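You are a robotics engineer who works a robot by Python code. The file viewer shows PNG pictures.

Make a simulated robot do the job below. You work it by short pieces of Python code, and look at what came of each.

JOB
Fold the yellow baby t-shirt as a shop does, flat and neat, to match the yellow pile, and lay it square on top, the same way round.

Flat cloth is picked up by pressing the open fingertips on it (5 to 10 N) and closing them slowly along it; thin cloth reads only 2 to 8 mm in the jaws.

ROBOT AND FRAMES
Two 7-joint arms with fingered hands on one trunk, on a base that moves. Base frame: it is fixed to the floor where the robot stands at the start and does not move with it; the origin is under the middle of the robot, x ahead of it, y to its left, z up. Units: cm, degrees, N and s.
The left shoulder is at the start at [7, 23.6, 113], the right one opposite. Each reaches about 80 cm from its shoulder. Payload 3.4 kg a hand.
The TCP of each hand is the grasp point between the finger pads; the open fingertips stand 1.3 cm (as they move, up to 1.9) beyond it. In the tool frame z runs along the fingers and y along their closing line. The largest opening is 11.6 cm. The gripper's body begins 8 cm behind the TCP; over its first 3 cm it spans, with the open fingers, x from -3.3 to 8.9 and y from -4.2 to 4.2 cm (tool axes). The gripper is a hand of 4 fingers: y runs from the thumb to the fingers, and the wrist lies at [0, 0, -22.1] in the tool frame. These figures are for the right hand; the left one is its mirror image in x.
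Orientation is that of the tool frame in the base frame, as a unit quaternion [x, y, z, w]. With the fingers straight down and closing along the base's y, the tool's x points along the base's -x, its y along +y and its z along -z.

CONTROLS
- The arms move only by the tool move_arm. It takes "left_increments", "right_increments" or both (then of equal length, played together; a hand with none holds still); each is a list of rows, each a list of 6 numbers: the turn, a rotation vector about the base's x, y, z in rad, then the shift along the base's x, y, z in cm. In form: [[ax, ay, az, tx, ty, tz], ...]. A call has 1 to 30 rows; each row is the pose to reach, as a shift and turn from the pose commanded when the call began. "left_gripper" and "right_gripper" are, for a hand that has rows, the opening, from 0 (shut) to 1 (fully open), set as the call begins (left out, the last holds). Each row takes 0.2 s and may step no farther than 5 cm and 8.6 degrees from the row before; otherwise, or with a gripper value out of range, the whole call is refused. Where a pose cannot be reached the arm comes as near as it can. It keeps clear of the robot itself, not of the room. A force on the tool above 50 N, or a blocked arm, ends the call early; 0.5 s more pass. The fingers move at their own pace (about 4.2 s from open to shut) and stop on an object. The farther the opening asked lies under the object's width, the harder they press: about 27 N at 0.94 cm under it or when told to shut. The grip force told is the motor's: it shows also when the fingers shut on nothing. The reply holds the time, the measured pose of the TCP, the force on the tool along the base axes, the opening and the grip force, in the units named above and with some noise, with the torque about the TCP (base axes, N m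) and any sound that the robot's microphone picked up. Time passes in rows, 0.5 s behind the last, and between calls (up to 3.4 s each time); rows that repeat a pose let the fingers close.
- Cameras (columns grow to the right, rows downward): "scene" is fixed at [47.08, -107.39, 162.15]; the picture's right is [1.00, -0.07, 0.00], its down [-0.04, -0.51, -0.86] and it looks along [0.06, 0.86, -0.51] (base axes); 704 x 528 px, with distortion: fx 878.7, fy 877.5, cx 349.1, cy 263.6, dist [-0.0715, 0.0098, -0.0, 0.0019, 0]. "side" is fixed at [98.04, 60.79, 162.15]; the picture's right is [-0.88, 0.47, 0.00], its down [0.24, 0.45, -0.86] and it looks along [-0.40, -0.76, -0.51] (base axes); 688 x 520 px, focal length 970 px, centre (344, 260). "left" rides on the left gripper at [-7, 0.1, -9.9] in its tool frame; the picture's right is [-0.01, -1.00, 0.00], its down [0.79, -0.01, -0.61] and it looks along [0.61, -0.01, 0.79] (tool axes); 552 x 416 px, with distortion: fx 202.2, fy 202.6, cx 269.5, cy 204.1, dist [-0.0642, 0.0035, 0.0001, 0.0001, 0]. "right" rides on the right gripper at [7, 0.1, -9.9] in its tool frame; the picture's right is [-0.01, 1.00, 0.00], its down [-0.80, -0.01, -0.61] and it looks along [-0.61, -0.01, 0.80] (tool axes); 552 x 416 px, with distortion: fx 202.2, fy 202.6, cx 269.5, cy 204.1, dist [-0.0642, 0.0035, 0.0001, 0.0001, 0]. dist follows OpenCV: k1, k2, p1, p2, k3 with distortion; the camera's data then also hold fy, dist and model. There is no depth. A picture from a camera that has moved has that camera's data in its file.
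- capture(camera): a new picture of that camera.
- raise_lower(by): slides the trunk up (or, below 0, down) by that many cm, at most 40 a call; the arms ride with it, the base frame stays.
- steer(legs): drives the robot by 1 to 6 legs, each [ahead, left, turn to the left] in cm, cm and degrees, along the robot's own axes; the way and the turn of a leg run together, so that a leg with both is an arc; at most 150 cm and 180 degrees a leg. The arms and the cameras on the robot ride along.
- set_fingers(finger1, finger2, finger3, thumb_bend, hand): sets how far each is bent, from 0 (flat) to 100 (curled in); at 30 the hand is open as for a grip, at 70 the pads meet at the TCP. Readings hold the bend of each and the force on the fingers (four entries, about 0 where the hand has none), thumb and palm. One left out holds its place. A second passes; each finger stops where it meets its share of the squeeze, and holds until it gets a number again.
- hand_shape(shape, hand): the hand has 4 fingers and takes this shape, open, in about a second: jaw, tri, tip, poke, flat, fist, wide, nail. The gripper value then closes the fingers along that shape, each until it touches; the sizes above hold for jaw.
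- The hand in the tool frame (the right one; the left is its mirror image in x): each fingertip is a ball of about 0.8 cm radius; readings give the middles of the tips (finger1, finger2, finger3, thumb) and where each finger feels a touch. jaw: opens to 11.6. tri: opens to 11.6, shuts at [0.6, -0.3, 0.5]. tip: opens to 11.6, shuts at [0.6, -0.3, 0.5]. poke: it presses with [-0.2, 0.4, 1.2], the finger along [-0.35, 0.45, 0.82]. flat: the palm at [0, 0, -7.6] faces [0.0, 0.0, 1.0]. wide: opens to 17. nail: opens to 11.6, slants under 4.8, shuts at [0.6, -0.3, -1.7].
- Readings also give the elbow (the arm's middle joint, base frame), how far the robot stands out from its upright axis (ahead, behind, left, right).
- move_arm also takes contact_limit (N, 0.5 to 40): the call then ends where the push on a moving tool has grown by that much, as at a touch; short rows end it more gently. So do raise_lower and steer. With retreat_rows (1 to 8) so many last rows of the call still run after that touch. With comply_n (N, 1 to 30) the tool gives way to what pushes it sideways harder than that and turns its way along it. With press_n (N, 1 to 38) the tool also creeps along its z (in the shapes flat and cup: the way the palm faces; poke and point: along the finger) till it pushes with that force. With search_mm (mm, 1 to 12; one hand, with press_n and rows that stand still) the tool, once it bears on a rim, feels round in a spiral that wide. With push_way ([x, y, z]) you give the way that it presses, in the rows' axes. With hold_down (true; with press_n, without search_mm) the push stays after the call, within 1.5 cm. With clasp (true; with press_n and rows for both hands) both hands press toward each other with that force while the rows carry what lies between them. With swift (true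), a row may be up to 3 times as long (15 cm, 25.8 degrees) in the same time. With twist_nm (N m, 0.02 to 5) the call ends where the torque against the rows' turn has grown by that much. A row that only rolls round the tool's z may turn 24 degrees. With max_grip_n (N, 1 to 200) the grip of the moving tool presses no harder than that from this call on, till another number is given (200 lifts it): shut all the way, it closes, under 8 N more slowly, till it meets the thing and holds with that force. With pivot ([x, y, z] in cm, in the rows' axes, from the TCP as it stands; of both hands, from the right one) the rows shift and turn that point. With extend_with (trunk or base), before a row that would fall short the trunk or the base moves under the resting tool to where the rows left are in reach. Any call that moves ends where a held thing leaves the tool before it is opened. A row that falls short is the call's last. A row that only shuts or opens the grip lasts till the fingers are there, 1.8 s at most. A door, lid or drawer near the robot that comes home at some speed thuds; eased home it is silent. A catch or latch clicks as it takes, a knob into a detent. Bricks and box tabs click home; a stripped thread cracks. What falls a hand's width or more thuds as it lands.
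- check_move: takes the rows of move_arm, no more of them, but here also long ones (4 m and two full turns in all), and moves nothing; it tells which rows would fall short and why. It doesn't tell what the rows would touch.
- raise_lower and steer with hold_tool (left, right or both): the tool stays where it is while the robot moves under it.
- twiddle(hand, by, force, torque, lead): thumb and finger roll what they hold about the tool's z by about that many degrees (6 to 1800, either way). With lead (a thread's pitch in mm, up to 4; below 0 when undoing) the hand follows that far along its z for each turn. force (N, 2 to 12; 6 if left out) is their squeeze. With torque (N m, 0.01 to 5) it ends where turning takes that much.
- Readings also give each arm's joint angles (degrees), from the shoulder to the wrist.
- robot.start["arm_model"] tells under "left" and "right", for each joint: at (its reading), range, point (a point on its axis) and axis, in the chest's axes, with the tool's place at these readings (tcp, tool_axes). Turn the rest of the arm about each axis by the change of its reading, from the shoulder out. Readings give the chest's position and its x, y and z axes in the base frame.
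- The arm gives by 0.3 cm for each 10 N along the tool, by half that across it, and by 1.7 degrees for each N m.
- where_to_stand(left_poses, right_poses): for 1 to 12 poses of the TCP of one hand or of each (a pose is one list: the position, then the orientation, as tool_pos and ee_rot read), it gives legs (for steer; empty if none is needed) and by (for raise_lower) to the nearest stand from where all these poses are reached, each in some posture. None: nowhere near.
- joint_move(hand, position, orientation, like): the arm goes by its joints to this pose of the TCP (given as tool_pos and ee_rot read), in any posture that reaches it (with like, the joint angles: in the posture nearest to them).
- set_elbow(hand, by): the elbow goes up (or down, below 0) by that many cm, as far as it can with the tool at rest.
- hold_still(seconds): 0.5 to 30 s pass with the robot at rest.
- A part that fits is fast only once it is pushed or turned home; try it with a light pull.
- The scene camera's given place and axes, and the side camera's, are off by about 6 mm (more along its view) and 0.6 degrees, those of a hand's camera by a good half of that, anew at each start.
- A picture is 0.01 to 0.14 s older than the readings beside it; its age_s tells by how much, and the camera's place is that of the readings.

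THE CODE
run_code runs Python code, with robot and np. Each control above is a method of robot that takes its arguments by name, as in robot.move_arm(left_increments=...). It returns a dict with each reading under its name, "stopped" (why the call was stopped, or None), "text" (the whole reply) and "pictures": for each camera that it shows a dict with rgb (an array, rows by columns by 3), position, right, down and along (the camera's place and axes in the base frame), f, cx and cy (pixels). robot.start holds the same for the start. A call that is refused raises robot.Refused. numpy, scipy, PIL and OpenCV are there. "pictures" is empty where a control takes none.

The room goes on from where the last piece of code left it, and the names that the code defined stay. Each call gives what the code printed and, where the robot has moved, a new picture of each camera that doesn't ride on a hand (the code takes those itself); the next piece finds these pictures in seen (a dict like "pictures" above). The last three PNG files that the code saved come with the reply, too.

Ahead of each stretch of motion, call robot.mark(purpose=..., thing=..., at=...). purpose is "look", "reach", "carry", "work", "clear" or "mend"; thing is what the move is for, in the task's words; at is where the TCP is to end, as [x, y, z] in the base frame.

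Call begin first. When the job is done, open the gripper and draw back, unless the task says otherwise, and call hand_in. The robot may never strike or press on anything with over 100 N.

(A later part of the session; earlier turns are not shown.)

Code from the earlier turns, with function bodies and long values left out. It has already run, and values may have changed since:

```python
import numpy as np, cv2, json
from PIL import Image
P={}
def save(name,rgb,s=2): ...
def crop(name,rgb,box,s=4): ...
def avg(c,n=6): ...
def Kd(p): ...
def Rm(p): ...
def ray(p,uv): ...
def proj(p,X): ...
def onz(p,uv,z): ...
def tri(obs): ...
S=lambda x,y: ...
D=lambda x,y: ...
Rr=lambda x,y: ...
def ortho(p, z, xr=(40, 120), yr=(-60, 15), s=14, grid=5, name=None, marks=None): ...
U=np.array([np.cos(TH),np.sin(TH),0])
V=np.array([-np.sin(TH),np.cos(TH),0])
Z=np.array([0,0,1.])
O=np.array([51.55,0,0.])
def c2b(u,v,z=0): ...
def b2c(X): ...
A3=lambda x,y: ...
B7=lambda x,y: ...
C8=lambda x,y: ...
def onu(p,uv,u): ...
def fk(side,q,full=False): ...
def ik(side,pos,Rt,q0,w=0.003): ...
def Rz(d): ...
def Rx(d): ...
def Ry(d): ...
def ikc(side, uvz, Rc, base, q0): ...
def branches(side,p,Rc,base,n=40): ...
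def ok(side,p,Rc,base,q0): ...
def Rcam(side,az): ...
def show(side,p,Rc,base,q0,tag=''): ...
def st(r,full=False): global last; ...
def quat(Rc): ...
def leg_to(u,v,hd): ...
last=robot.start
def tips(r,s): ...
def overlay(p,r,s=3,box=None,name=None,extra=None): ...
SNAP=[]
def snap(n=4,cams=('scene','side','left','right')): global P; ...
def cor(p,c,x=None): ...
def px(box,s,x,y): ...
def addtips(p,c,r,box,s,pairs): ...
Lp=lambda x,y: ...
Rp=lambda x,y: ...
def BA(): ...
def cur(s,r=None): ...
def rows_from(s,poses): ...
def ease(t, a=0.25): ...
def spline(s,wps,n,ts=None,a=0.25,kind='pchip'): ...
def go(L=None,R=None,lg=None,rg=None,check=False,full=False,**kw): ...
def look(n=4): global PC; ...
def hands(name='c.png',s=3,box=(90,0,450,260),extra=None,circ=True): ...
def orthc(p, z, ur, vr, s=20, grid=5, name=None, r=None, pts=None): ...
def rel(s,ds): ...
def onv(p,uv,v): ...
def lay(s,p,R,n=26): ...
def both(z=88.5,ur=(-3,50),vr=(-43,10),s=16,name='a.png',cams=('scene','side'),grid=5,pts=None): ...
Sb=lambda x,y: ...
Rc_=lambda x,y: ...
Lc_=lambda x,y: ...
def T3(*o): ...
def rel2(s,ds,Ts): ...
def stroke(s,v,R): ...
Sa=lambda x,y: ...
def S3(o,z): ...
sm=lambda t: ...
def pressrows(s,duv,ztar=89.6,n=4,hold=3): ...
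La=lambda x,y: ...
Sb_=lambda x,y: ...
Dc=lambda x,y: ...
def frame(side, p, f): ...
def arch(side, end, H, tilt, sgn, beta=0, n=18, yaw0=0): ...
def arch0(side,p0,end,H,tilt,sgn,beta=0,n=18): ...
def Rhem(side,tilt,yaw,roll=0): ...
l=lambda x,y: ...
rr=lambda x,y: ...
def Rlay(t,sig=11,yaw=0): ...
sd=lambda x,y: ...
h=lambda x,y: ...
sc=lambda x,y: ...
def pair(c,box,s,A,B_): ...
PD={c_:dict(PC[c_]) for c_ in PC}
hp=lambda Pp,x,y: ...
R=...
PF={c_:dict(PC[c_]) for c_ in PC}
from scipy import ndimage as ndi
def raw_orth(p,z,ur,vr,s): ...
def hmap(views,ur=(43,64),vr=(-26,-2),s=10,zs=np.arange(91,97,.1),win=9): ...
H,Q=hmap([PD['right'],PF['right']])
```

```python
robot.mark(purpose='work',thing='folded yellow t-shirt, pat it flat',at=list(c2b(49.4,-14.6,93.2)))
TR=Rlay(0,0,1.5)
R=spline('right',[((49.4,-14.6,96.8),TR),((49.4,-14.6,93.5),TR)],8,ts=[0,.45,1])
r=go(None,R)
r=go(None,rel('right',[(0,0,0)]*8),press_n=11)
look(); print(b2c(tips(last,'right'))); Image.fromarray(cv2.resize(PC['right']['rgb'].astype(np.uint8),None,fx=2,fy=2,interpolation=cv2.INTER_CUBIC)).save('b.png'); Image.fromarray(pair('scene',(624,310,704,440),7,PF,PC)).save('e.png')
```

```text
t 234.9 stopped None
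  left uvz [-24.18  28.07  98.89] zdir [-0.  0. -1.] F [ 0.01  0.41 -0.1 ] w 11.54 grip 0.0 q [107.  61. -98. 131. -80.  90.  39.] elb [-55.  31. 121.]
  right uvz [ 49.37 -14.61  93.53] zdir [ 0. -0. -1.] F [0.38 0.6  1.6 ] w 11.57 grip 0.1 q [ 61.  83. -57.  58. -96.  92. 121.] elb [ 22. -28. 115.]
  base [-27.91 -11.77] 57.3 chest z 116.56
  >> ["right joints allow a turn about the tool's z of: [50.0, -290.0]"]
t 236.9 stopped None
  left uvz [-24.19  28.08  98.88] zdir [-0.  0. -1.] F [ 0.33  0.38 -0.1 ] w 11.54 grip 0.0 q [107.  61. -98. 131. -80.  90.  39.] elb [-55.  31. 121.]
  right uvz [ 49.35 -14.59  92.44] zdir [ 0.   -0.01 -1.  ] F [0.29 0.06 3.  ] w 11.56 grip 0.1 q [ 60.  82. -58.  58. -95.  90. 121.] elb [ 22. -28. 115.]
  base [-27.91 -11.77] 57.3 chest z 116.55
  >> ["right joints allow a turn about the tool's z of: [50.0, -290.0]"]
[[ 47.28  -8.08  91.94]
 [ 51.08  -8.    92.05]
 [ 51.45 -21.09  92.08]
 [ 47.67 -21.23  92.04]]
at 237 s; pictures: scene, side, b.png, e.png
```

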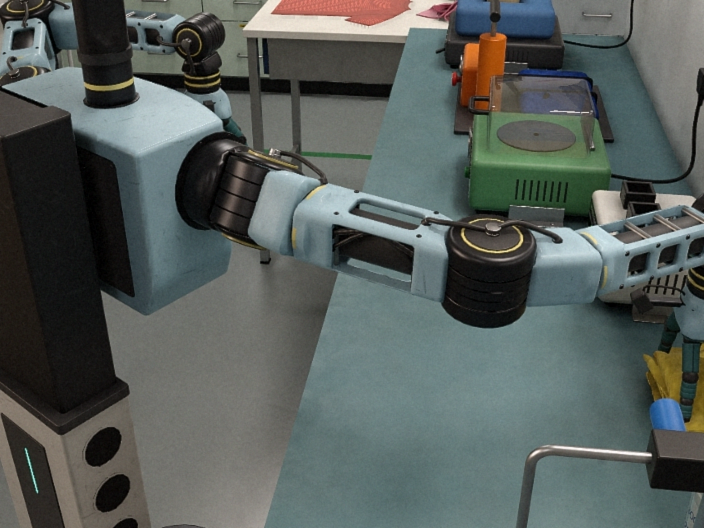

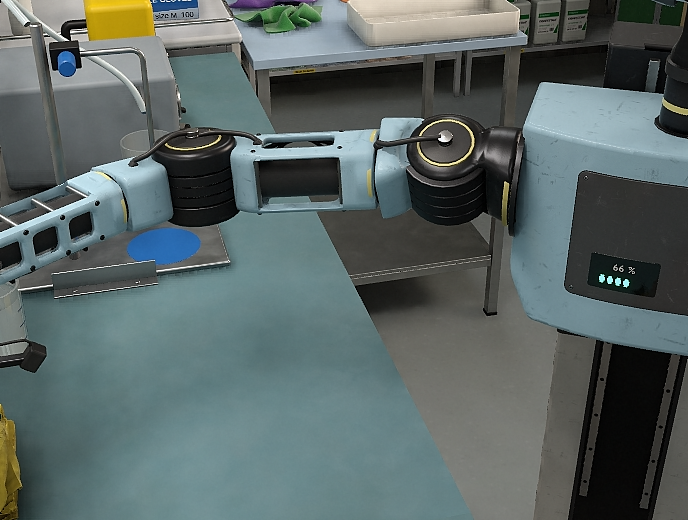

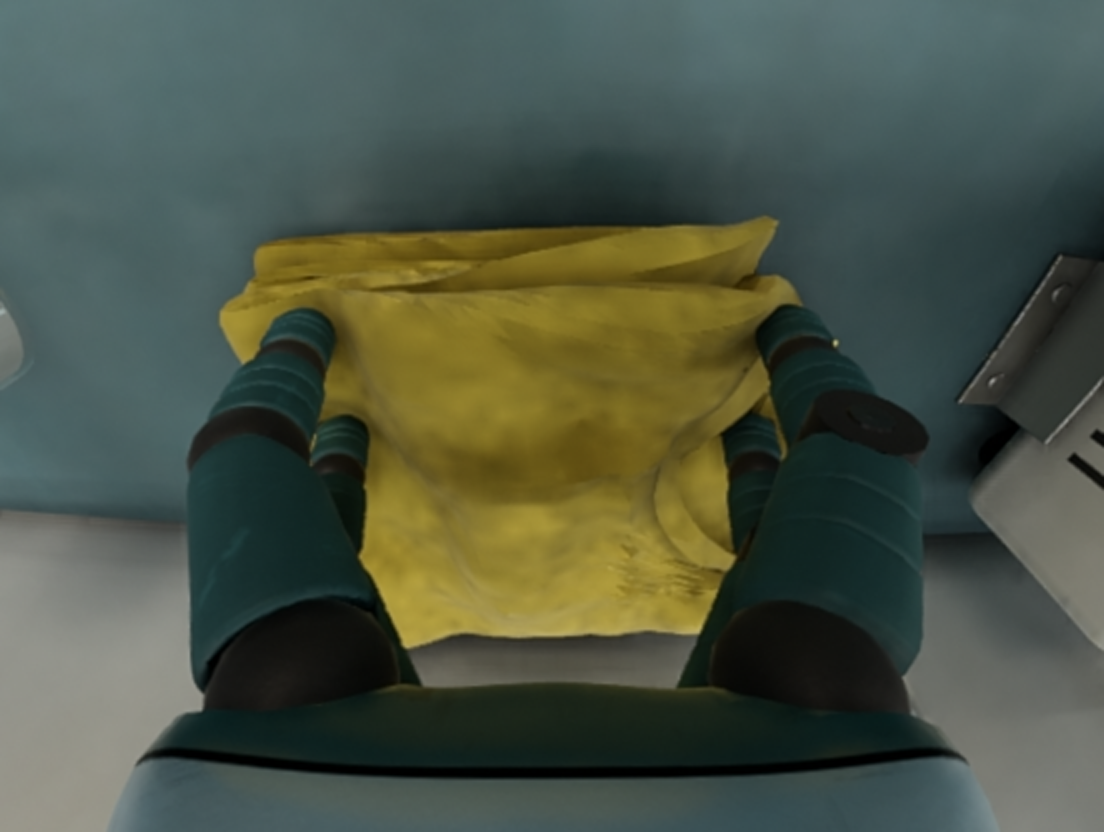

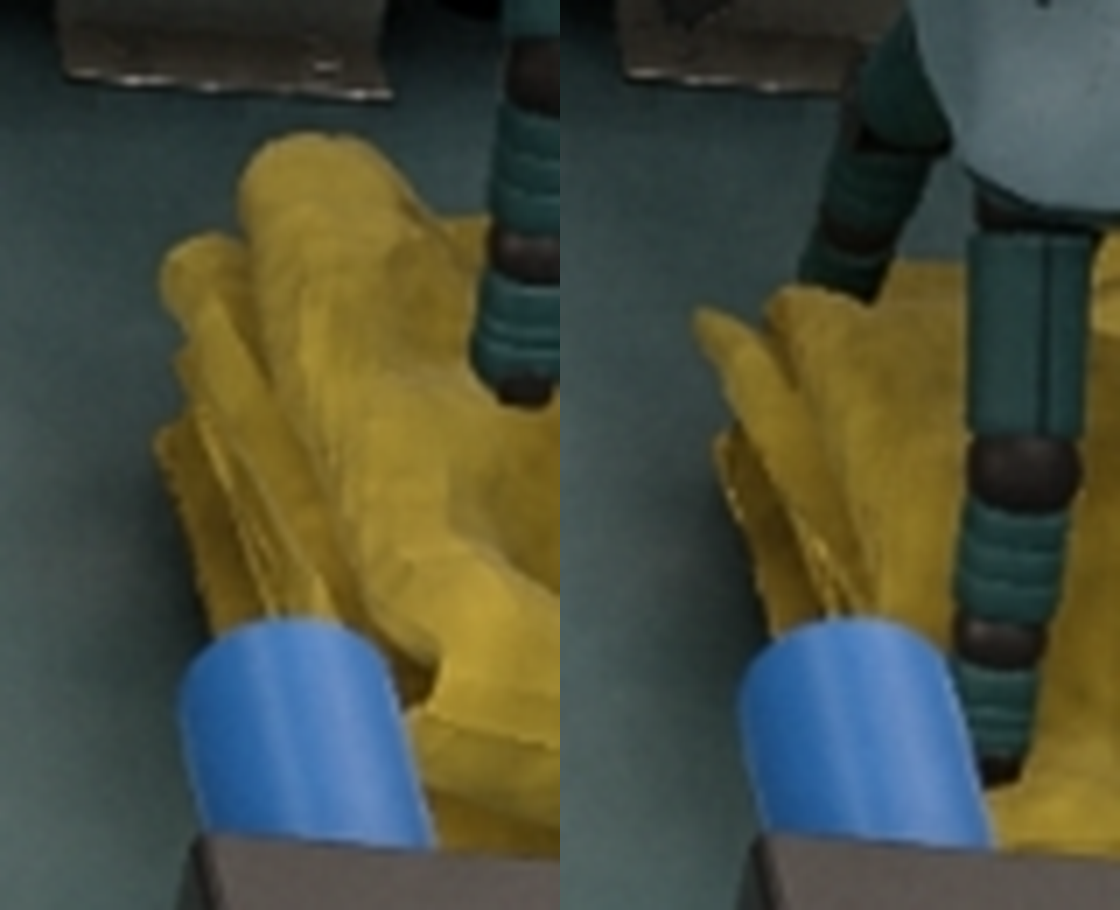

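```python
pR,RR0=cur('right')
R=spline('right',[(pR+np.array([0,0,4.5]),RR0),((52.6,-14,100.2),Rlay(0,4,0))],9,a=.3)
r=go(None,R)
look(); Image.fromarray(cv2.resize(PC['right']['rgb'].astype(np.uint8),None,fx=2.5,fy=2.5,interpolation=cv2.INTER_CUBIC)).save('b.png')
Image.fromarray(np.hstack([orthc(p['right'],94,(42,64),(-27,-1),28,2) for p in (PF,PC)])).save('a.png'); Image.fromarray(pair('scene',(624,310,704,440),7,PF,PC)).save('e.png'); PG={c_:dict(PC[c_]) for c_ in PC}
```

```text
t 239.2 stopped None
  left uvz [-24.18  28.06  98.9 ] zdir [-0.  0. -1.] F [0.21 0.46 0.  ] w 11.54 grip 0.0 q [107.  61. -98. 131. -80.  90.  39.] elb [-55.  31. 121.]
  right uvz [ 52.64 -14.06 100.11] zdir [ 0.06  0.   -1.  ] F [ 0.25 -0.66  0.5 ] w 11.57 grip 0.1 q [  76.   74.  -52.   46. -111.  101.  115.] elb [ 23. -25. 116.]
  base [-27.91 -11.77] 57.3 chest z 116.55
  >> ["right joints allow a turn about the tool's z of: [50.0, -280.0]"]
at 239 s; pictures: scene, side, b.png, a.png, e.png
```

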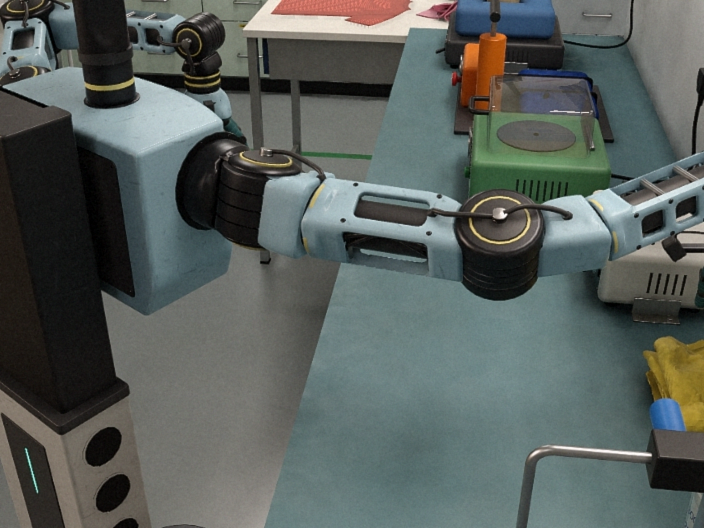

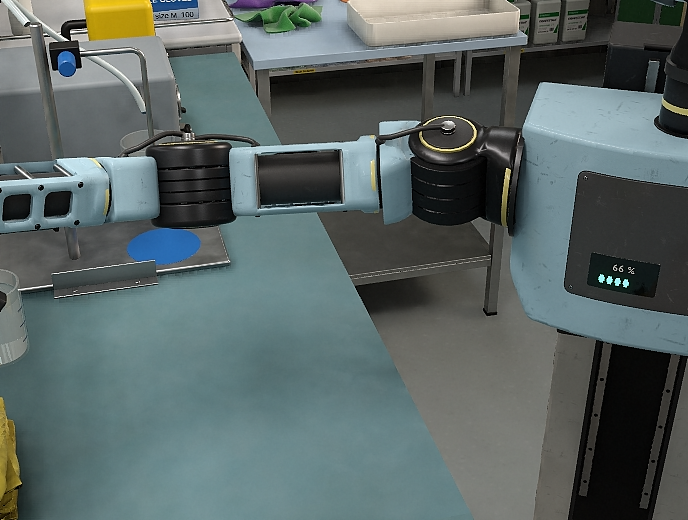

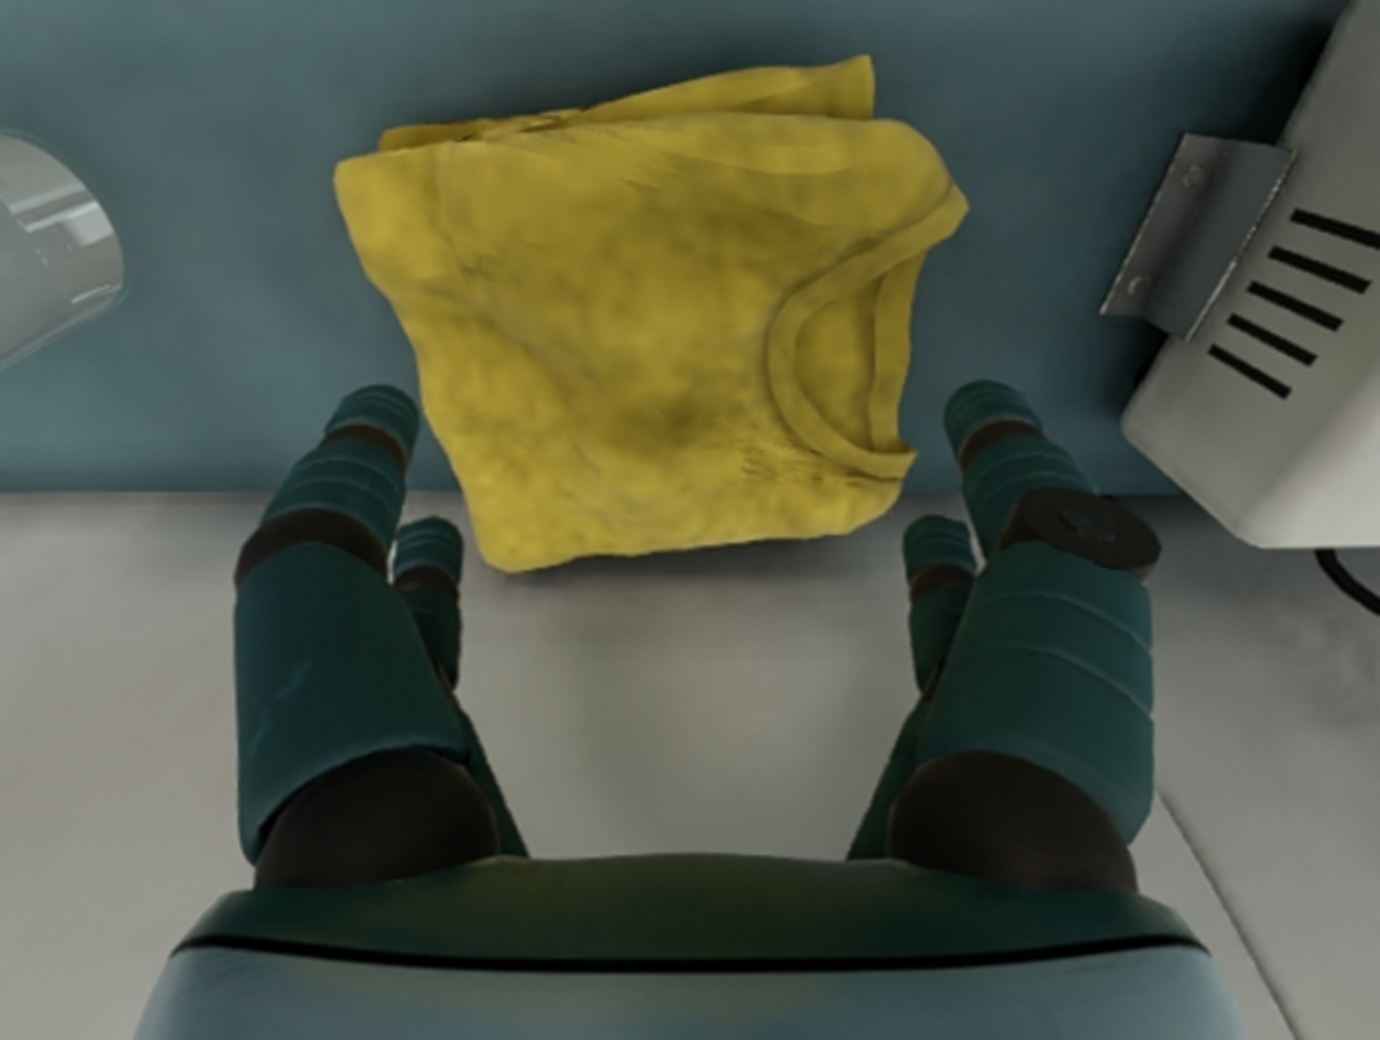

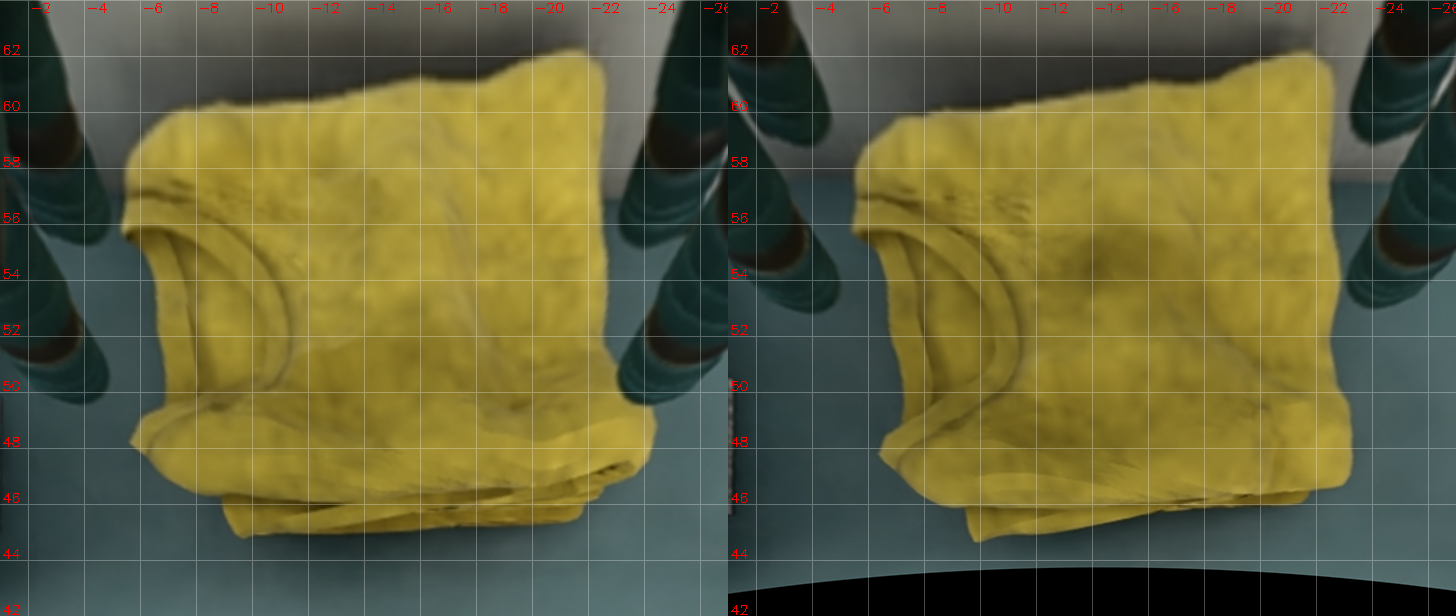

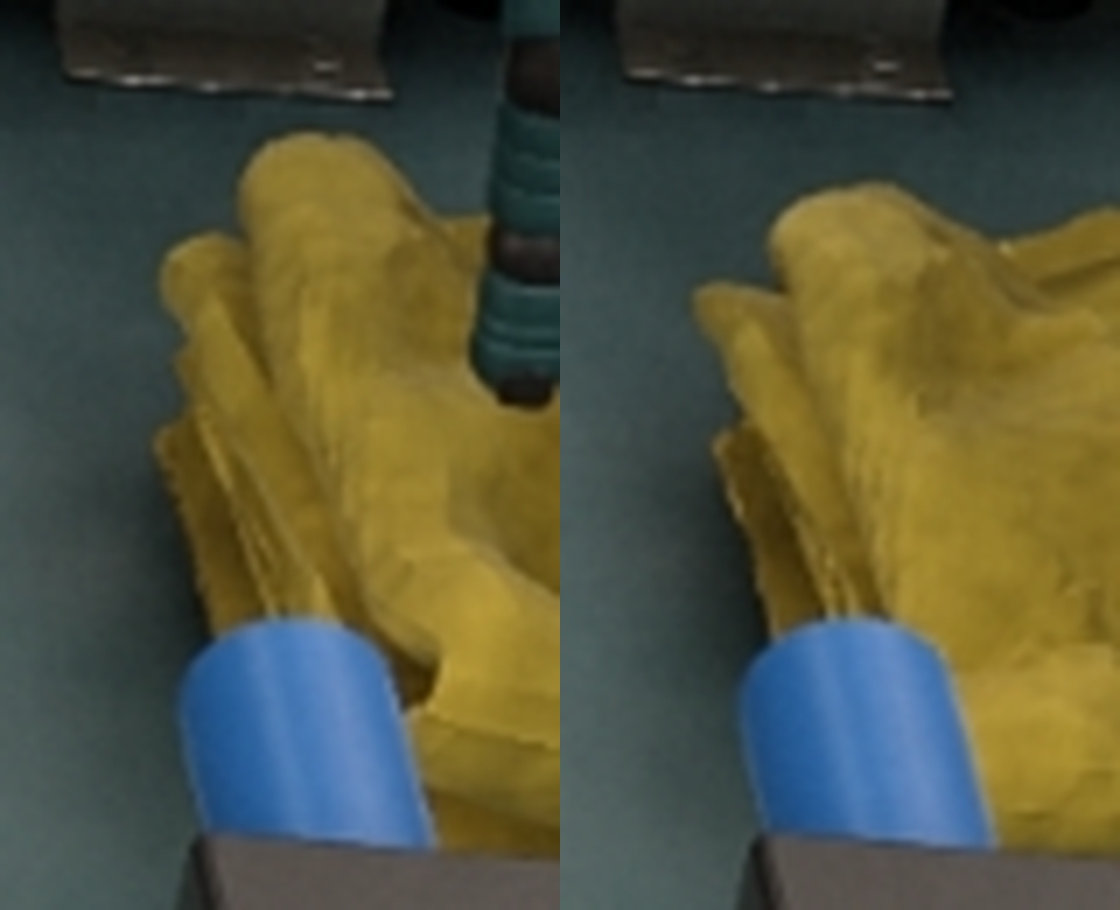

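```python
TR=Rlay(0,15,4.3)
R=spline('right',[((57.4,-14.55,97.6),TR)],7)
c=robot.check_move(right_increments=rows_from('right',R+[(np.array([57.4,-14.55,91.6]),TR)])); print(c['text'])
if c['text'].startswith('every row'):
    robot.mark(purpose='work',thing='folded yellow t-shirt, pat it flat',at=list(c2b(57.4,-14.55,92)))
    r=go(None,R)
    r=st(robot.set_fingers(finger1=6,thumb_bend=6,hand='right')); print(b2c(tips(last,'right')),last['right_bend'])
    look(); Image.fromarray(cv2.resize(PC['right']['rgb'].astype(np.uint8),None,fx=2,fy=2,interpolation=cv2.INTER_CUBIC)).save('b.png')
    orthc(PC['right'],94.6,(46,64),(-27,-1),30,2,name='a.png',r=last)
```

```text
every row is in reach
right fingertips at the last pose, as now bent (base frame): [[103.7, -19.8, 90.6], [107.3, -20.3, 91.7], [105.5, -33.4, 91.6], [101.8, -32.9, 90.7]]
t 241.1 stopped None
  left uvz [-24.17  28.07  98.89] zdir [-0.  0. -1.] F [ 0.03  0.31 -0.1 ] w 11.54 grip 0.1 q [107.  61. -98. 131. -80.  90.  39.] elb [-55.  31. 121.]
  right uvz [ 57.4  -14.56  97.55] zdir [ 0.26  0.02 -0.97] F [1.48 0.74 0.9 ] w 11.57 grip 0.0 q [  70.   75.  -52.   45. -111.   85.  110.] elb [ 23. -25. 115.]
  base [-27.91 -11.77] 57.3 chest z 116.55
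  >> ["right joints allow a turn about the tool's z of: [60.0, -280.0]"]
t 242.4 stopped None
  left uvz [-24.17  28.06  98.89] zdir [-0.  0. -1.] F [0.13 0.34 0.  ] w 11.54 grip 0.0 q [107.  61. -98. 131. -80.  90.  39.] elb [-55.  31. 121.]
  right uvz [ 57.4  -14.56  97.56] zdir [ 0.26  0.02 -0.97] F [1.45 0.83 0.4 ] w 15.71 grip 0.1 q [  70.   75.  -52.   45. -111.   85.  110.] elb [ 23. -25. 115.]
  base [-27.91 -11.77] 57.3 chest z 116.55
[[ 54.82  -6.26  97.72]
 [ 58.83  -7.88  97.73]
 [ 59.84 -21.02  97.58]
 [ 56.01 -23.3   97.69]] [9.0, 30.0, 30.0, 8.0]
at 242 s; pictures: scene, side, b.png, a.png
```

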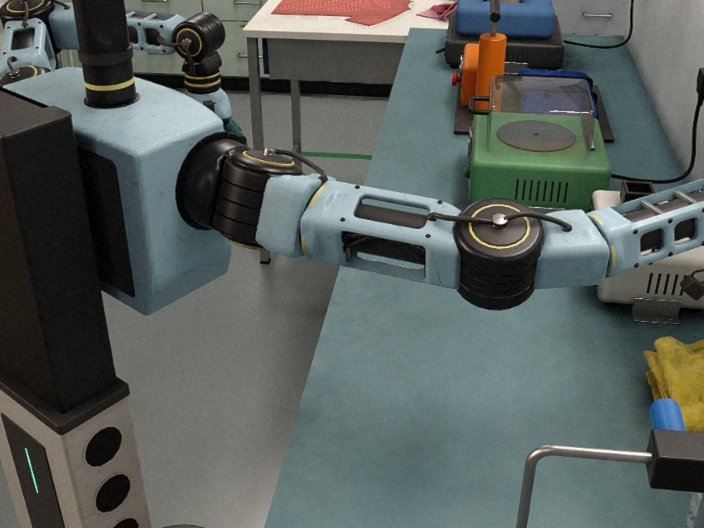

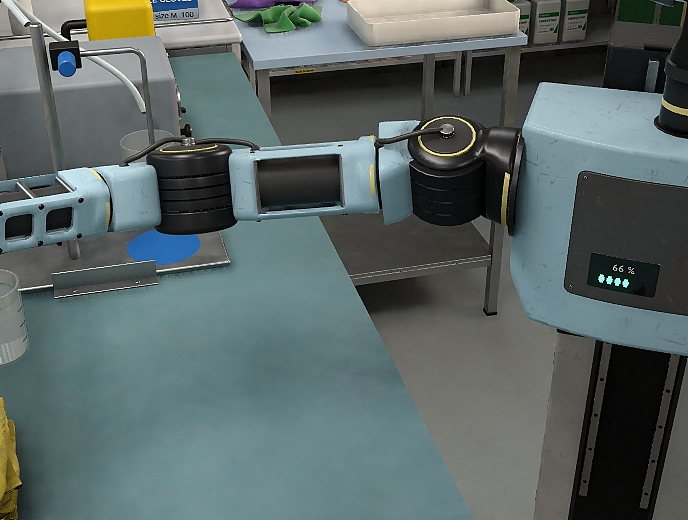

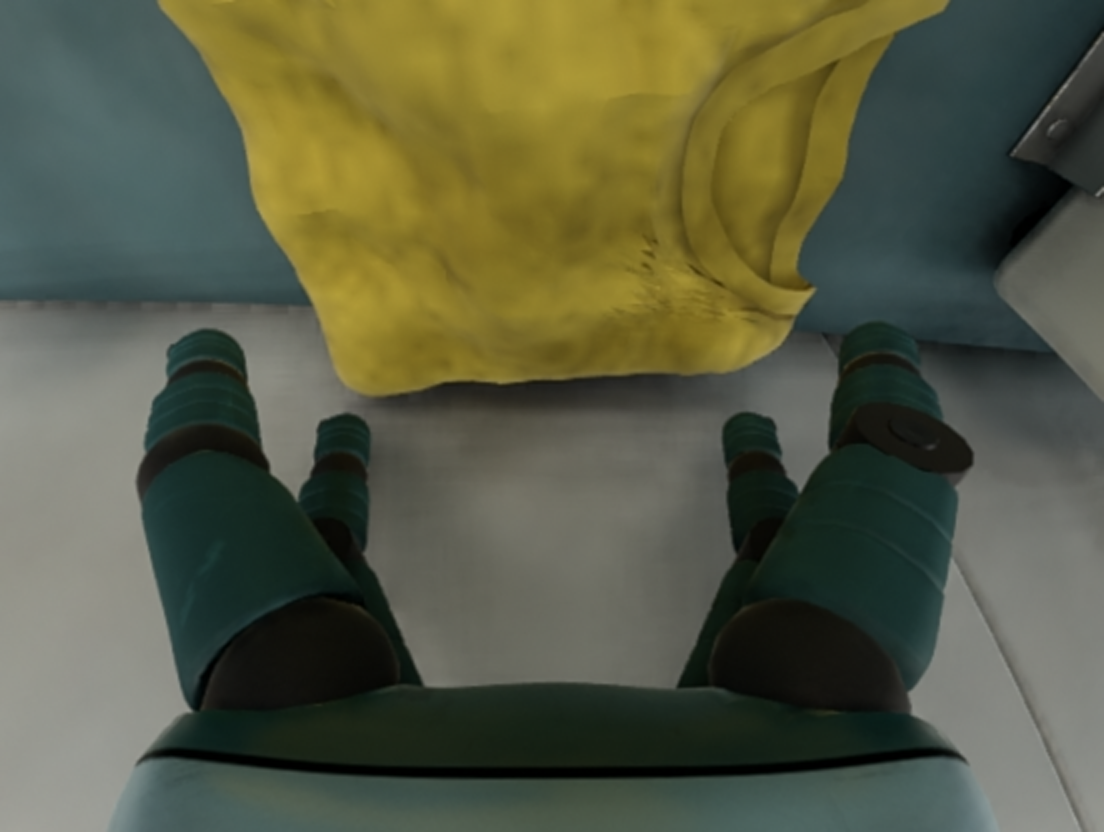

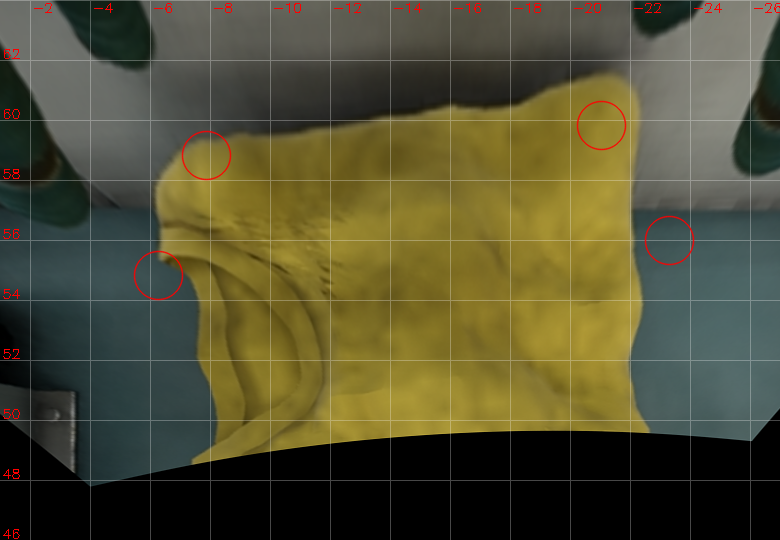

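```python
pR,RR0=cur('right')
r=go(None,spline('right',[((57.25,-14.6,92.3),RR0)],7))
r=go(None,rel('right',[(0,0,0)]*6),press_n=9,push_way=[0,0,-1]); print(b2c(tips(last,'right')),last['right_bend'])
look(); Image.fromarray(cv2.resize(PC['right']['rgb'].astype(np.uint8),None,fx=2,fy=2,interpolation=cv2.INTER_CUBIC)).save('b.png')
```

```text
t 244.3 stopped None
  left uvz [-24.19  28.06  98.89] zdir [-0.  0. -1.] F [0.15 0.24 0.  ] w 11.54 grip 0.0 q [107.  61. -98. 131. -80.  90.  39.] elb [-55.  31. 121.]
  right uvz [ 57.2  -14.54  92.35] zdir [ 0.26  0.02 -0.97] F [1.3 0.6 2.2] w 15.97 grip 0.1 q [  61.   76.  -54.   47. -106.   77.  112.] elb [ 23. -26. 114.]
  base [-27.91 -11.77] 57.3 chest z 116.56
  >> ["right joints allow a turn about the tool's z of: [60.0, -280.0]"]
t 246.0 stopped None
  left uvz [-24.19  28.06  98.89] zdir [-0.  0. -1.] F [ 0.3   0.48 -0.3 ] w 11.54 grip 0.1 q [107.  61. -98. 131. -80.  90.  39.] elb [-55.  31. 121.]
  right uvz [ 57.21 -14.57  91.72] zdir [ 0.26  0.02 -0.97] F [1.16 0.77 3.  ] w 15.98 grip 0.0 q [  60.   76.  -54.   46. -105.   76.  112.] elb [ 23. -26. 114.]
  base [-27.91 -11.77] 57.3 chest z 116.56
  >> ["right joints allow a turn about the tool's z of: [60.0, -280.0]"]
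[[ 54.56  -5.9   91.95]
 [ 58.62  -7.89  91.9 ]
 [ 59.66 -21.03  91.74]
 [ 55.83 -23.32  91.84]] [5.0, 30.0, 30.0, 8.0]
at 246 s; pictures: scene, side, b.png
```

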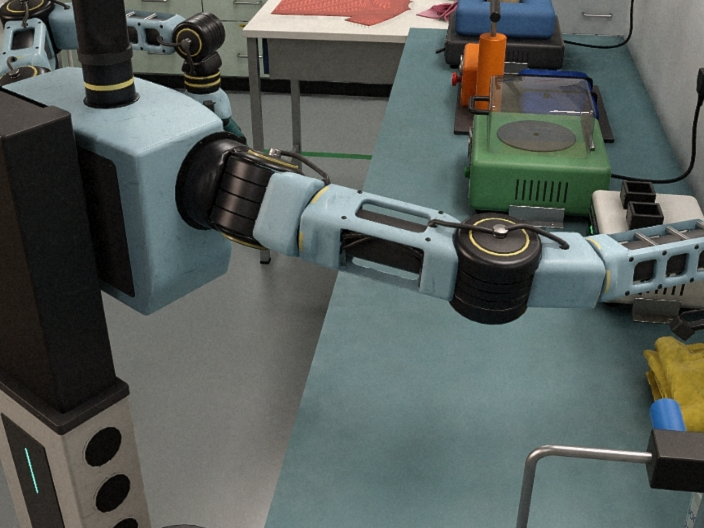

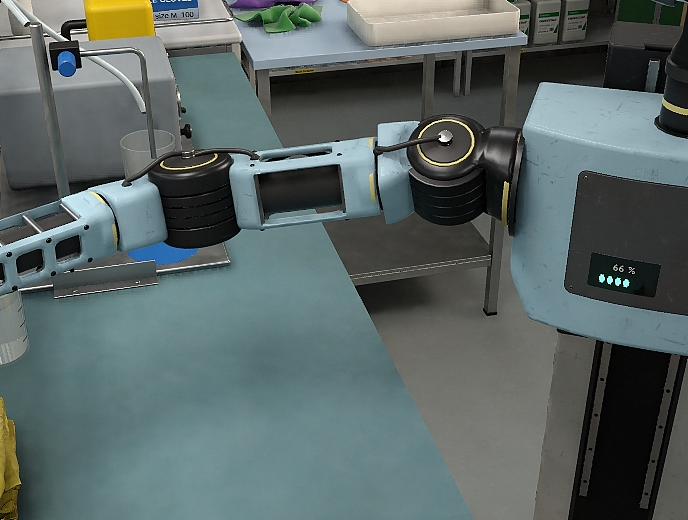

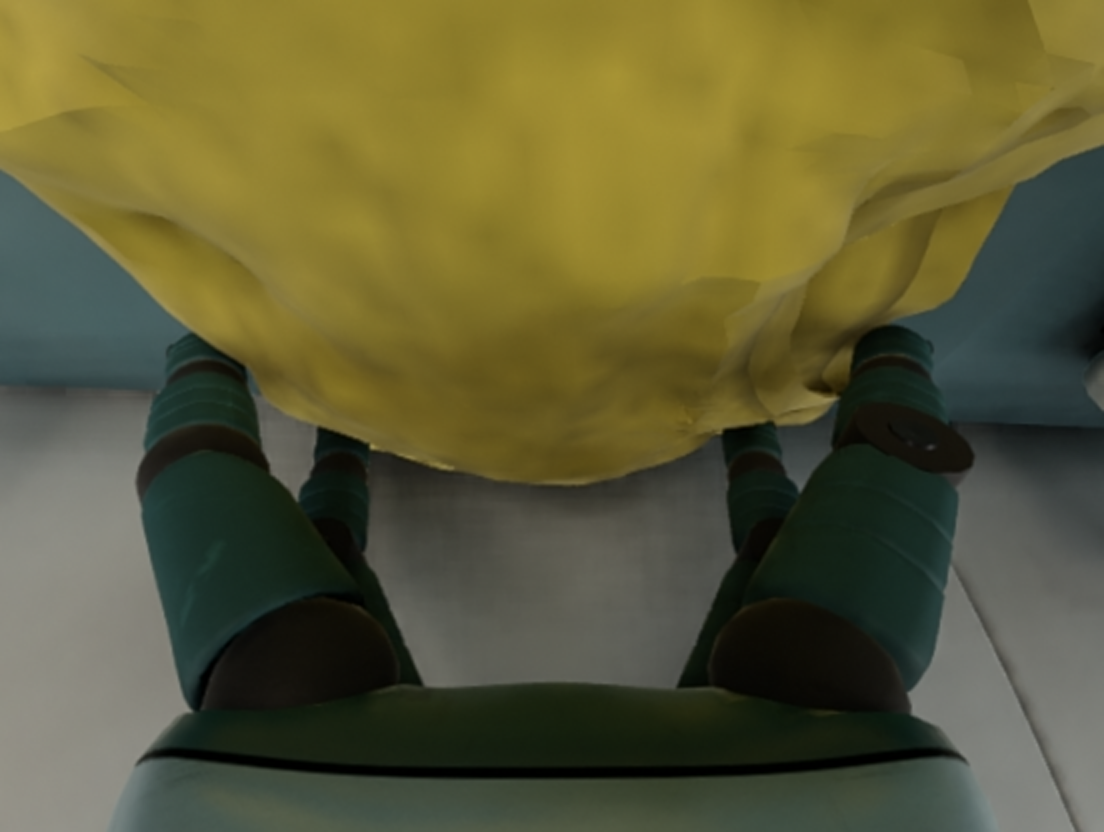

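```python
pR,RR0=cur('right')
r=go(None,spline('right',[((57.15,-14.55,97.3),RR0)],5))
r=st(robot.set_fingers(finger2=58,finger3=58,hand='right')); print(b2c(tips(last,'right')),last['right_bend'])
look(); Image.fromarray(np.hstack([orthc(p['right'],94.3,(46,64),(-27,-1),28,2,r=last) for p in (SNAP and [PG,PC])])).save('a.png')
```

```text
t 247.3 stopped stopped in row 5 (right hand): the held thing left the tool; the commanded pose is now the measured one
  left uvz [-24.18  28.07  98.89] zdir [-0.  0. -1.] F [0.15 0.24 0.1 ] w 11.54 grip 0.1 q [107.  61. -98. 131. -80.  90.  39.] elb [-55.  31. 121.]
  right uvz [ 57.14 -14.58  96.62] zdir [ 0.26  0.02 -0.97] F [1.04 0.85 0.3 ] w 15.98 grip 0.1 q [  67.   76.  -52.   47. -110.   83.  112.] elb [ 23. -26. 115.]
  base [-27.91 -11.77] 57.3 chest z 116.55
  >> ["right joints allow a turn about the tool's z of: [60.0, -280.0]", 'stopped in row 5 (right hand): the held thing left the tool; the commanded pose is now the measured one']
t 248.7 stopped None
  left uvz [-24.17  28.06  98.89] zdir [-0.  0. -1.] F [ 0.23  0.36 -0.1 ] w 11.54 grip 0.0 q [107.  61. -98. 131. -80.  90.  39.] elb [-55.  31. 121.]
  right uvz [ 57.16 -14.56  96.61] zdir [ 0.26  0.02 -0.97] F [1.11 0.55 0.4 ] w 15.98 grip 0.0 q [  67.   76.  -52.   47. -110.   83.  112.] elb [ 23. -26. 115.]
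  base [-27.91 -11.77] 57.3 chest z 116.55
[[ 54.52  -5.88  96.84]
 [ 58.87  -9.75  96.24]
 [ 59.62 -19.23  96.15]
 [ 55.76 -23.31  96.74]] [5.0, 43.0, 42.0, 8.0]
at 249 s; pictures: scene, side, a.png
```

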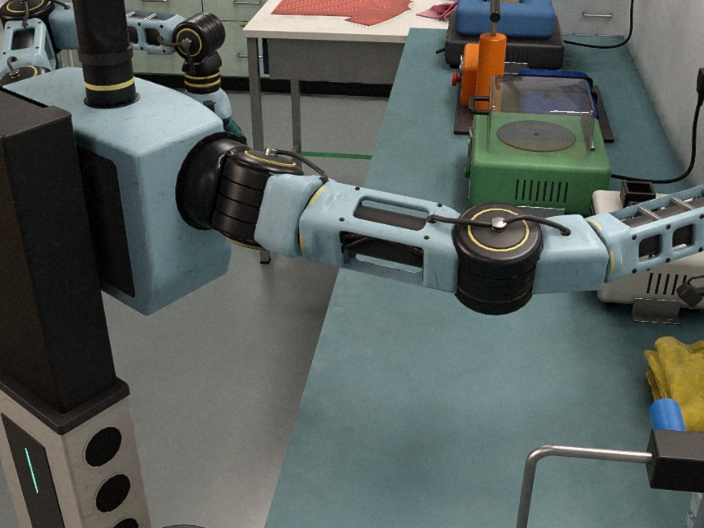

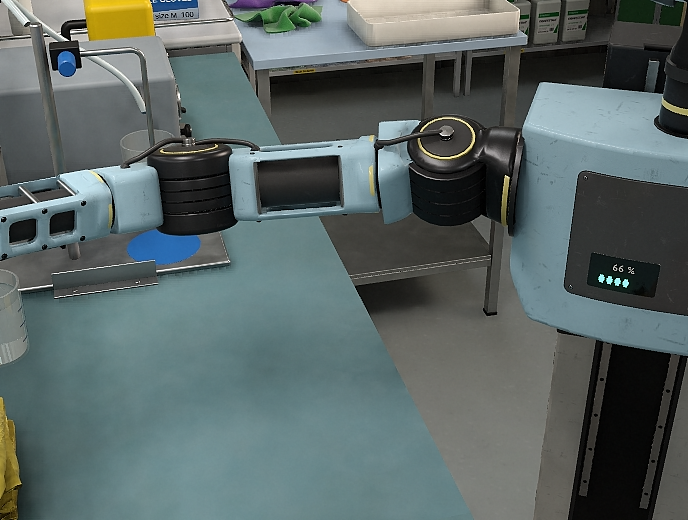

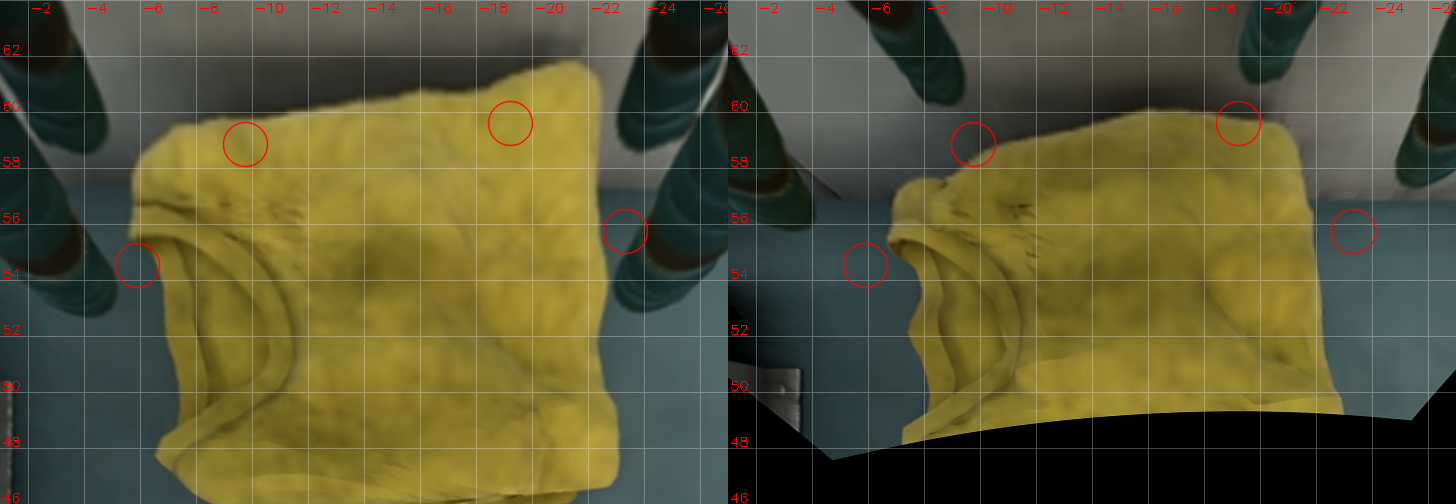

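```python
pR,RR0=cur('right')
zs=[96.6,96.55,96.5,96.4,96.3,96.0,95.4,94.6,93.8,93.2,92.9]
r=go(None,[(np.array([57.15,-14.45,z]),RR0) for z in zs]); print(b2c(tips(last,'right')),last['right_bend'])
r=go(None,rel('right',[(0,0,0)]*5),press_n=9,push_way=[0,0,-1]); print(b2c(tips(last,'right')),last['right_bend'])
look(); Image.fromarray(cv2.resize(PC['right']['rgb'].astype(np.uint8),None,fx=2,fy=2,interpolation=cv2.INTER_CUBIC)).save('b.png')
```

```text
t 251.5 stopped None
  left uvz [-24.18  28.06  98.89] zdir [-0.  0. -1.] F [ 0.09  0.53 -0.1 ] w 11.54 grip 0.0 q [107.  61. -98. 131. -80.  90.  39.] elb [-55.  31. 121.]
  right uvz [ 57.13 -14.5   92.9 ] zdir [ 0.26  0.02 -0.97] F [0.68 0.15 1.2 ] w 15.98 grip 0.1 q [  61.   76.  -53.   47. -106.   78.  112.] elb [ 23. -26. 114.]
  base [-27.91 -11.77] 57.3 chest z 116.55
  >> ["right joints allow a turn about the tool's z of: [60.0, -280.0]"]
[[ 54.5   -5.81  93.11]
 [ 58.92 -11.47  92.95]
 [ 59.3  -17.17  92.92]
 [ 55.74 -23.24  93.04]] [5.0, 56.0, 56.0, 8.0]
t 252.9 stopped None
  left uvz [-24.18  28.06  98.89] zdir [-0.  0. -1.] F [ 0.21  0.46 -0.1 ] w 11.54 grip 0.1 q [107.  61. -98. 131. -80.  90.  39.] elb [-55.  31. 121.]
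  right uvz [ 57.1  -14.45  92.2 ] zdir [ 0.26  0.02 -0.97] F [0.62 0.44 2.6 ] w 15.98 grip 0.0 q [  60.   76.  -53.   47. -106.   77.  113.] elb [ 23. -26. 114.]
  base [-27.91 -11.77] 57.3 chest z 116.55
  >> ["right joints allow a turn about the tool's z of: [60.0, -280.0]"]
[[ 54.47  -5.77  92.43]
 [ 58.87 -11.65  92.19]
 [ 59.27 -17.13  92.21]
 [ 55.71 -23.2   92.32]] [5.0, 57.0, 56.0, 8.0]
at 253 s; pictures: scene, side, b.png
```

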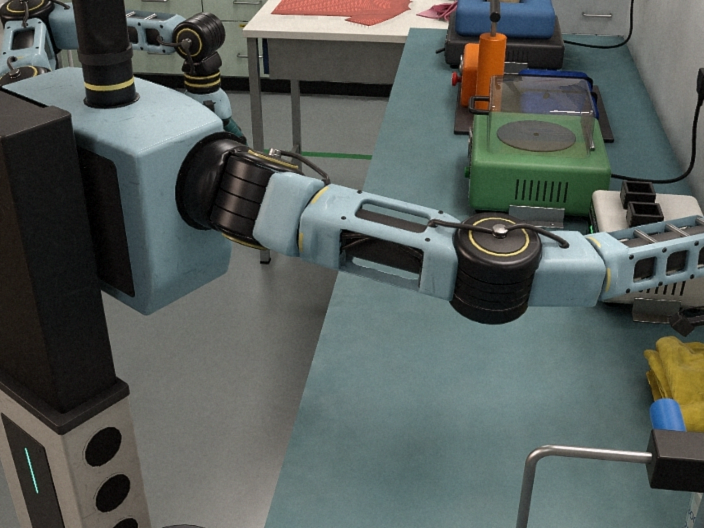

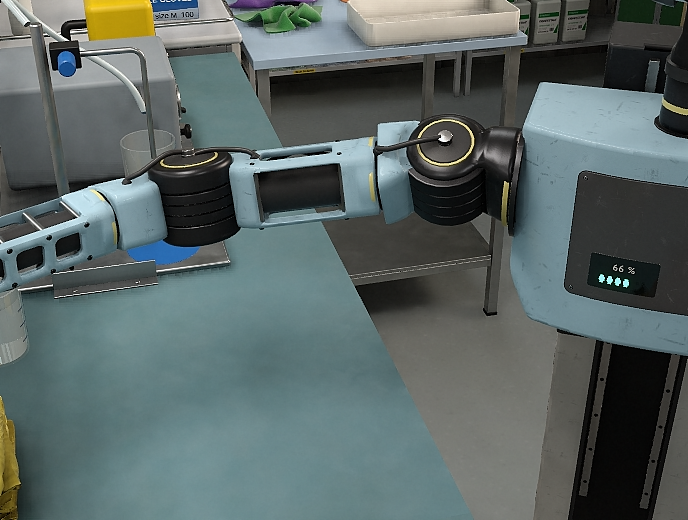

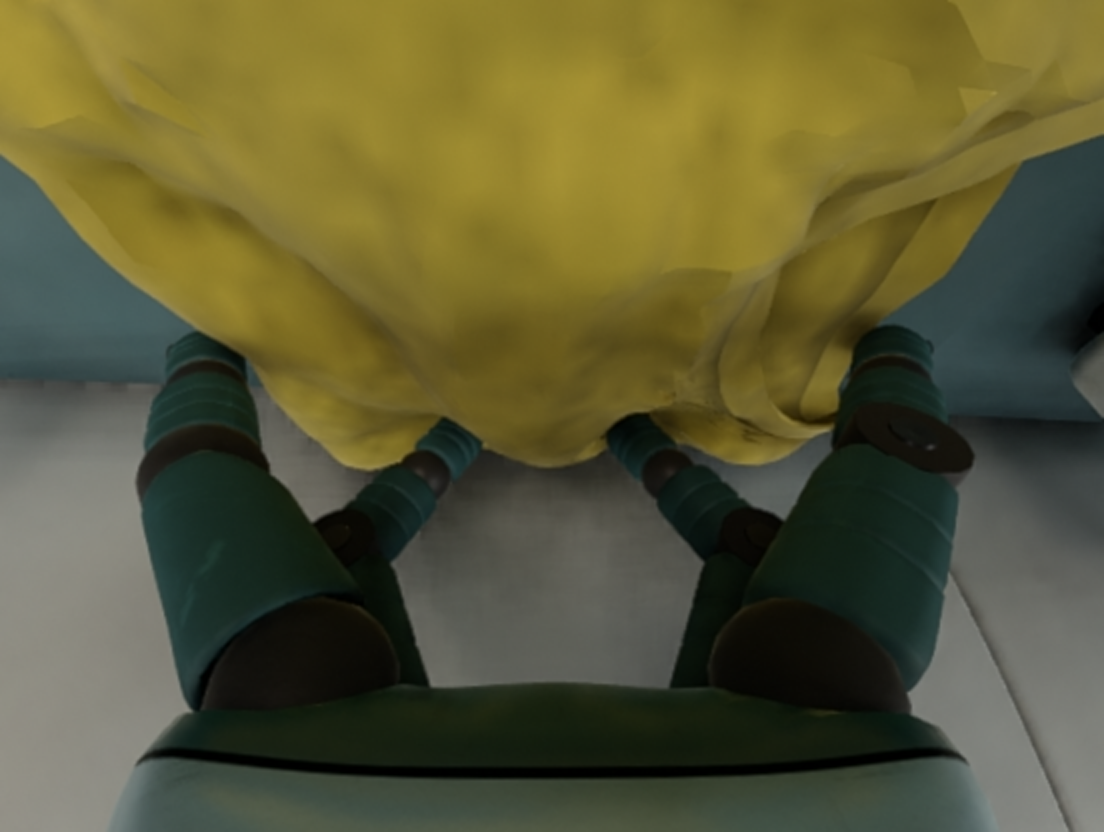

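```python
print(last['clock'], cur('right')[0])
pR,RR0=cur('right')
assert np.linalg.norm(pR-np.array([57.1,-14.45,92.2]))<0.2
r=go(None,spline('right',[((57.0,-14.45,97.2),RR0)],5))
look(); PH={c_:dict(PC[c_]) for c_ in PC}
TR=Rlay(0,0,1.5)
robot.mark(purpose='work',thing='folded yellow t-shirt, pat it flat',at=list(c2b(49.3,-14.4,92.6)))
R=spline('right',[((53.5,-14.4,99),Rlay(0,8,3)),((49.3,-14.4,98.3),TR)],15,a=.25)
r=go(None,R,rg=.28); print(b2c(tips(last,'right')),last['right_bend'])
look(); PI={c_:dict(PC[c_]) for c_ in PC}
Image.fromarray(cv2.resize(PC['right']['rgb'].astype(np.uint8),None,fx=2.5,fy=2.5,interpolation=cv2.INTER_CUBIC)).save('b.png')
orthc(PC['right'],94.3,(42,64),(-27,-1),30,2,name='a.png',r=last)
```

```text
252.9 [ 57.1  -14.45  92.2 ]
t 254.0 stopped stopped in row 4 (right hand): the held thing left the tool; the commanded pose is now the measured one
  left uvz [-24.19  28.06  98.89] zdir [-0.  0. -1.] F [0.25 0.26 0.  ] w 11.54 grip 0.1 q [107.  61. -98. 131. -80.  90.  39.] elb [-55.  31. 121.]
  right uvz [ 57.04 -14.43  96.02] zdir [ 0.26  0.02 -0.97] F [ 0.73 -0.04 -0.1 ] w 15.98 grip 0.0 q [  66.   77.  -52.   48. -109.   82.  112.] elb [ 23. -26. 115.]
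  base [-27.91 -11.77] 57.3 chest z 116.55
  >> ["right joints allow a turn about the tool's z of: [60.0, -280.0]", 'stopped in row 4 (right hand): the held thing left the tool; the commanded pose is now the measured one']
t 257.3 stopped None
  left uvz [-24.17  28.06  98.89] zdir [-0.  0. -1.] F [0.27 0.16 0.  ] w 11.54 grip 0.0 q [107.  61. -98. 131. -80.  90.  39.] elb [-55.  31. 121.]
  right uvz [ 49.36 -14.37  98.31] zdir [ 0.  0. -1.] F [ 0.87 -0.22  0.6 ] w 3.29 grip 0.0 q [  65.   81.  -51.   58. -101.  100.  120.] elb [ 22. -28. 116.]
  base [-27.91 -11.77] 57.3 chest z 116.55
  >> ["right joints allow a turn about the tool's z of: [50.0, -290.0]"]
[[ 47.43 -12.06  97.89]
 [ 51.2  -11.83  97.76]
 [ 51.32 -16.67  97.83]
 [ 47.56 -16.95  97.83]] [59.0, 59.0, 59.0, 58.0]
at 257 s; pictures: scene, side, b.png, a.png
```

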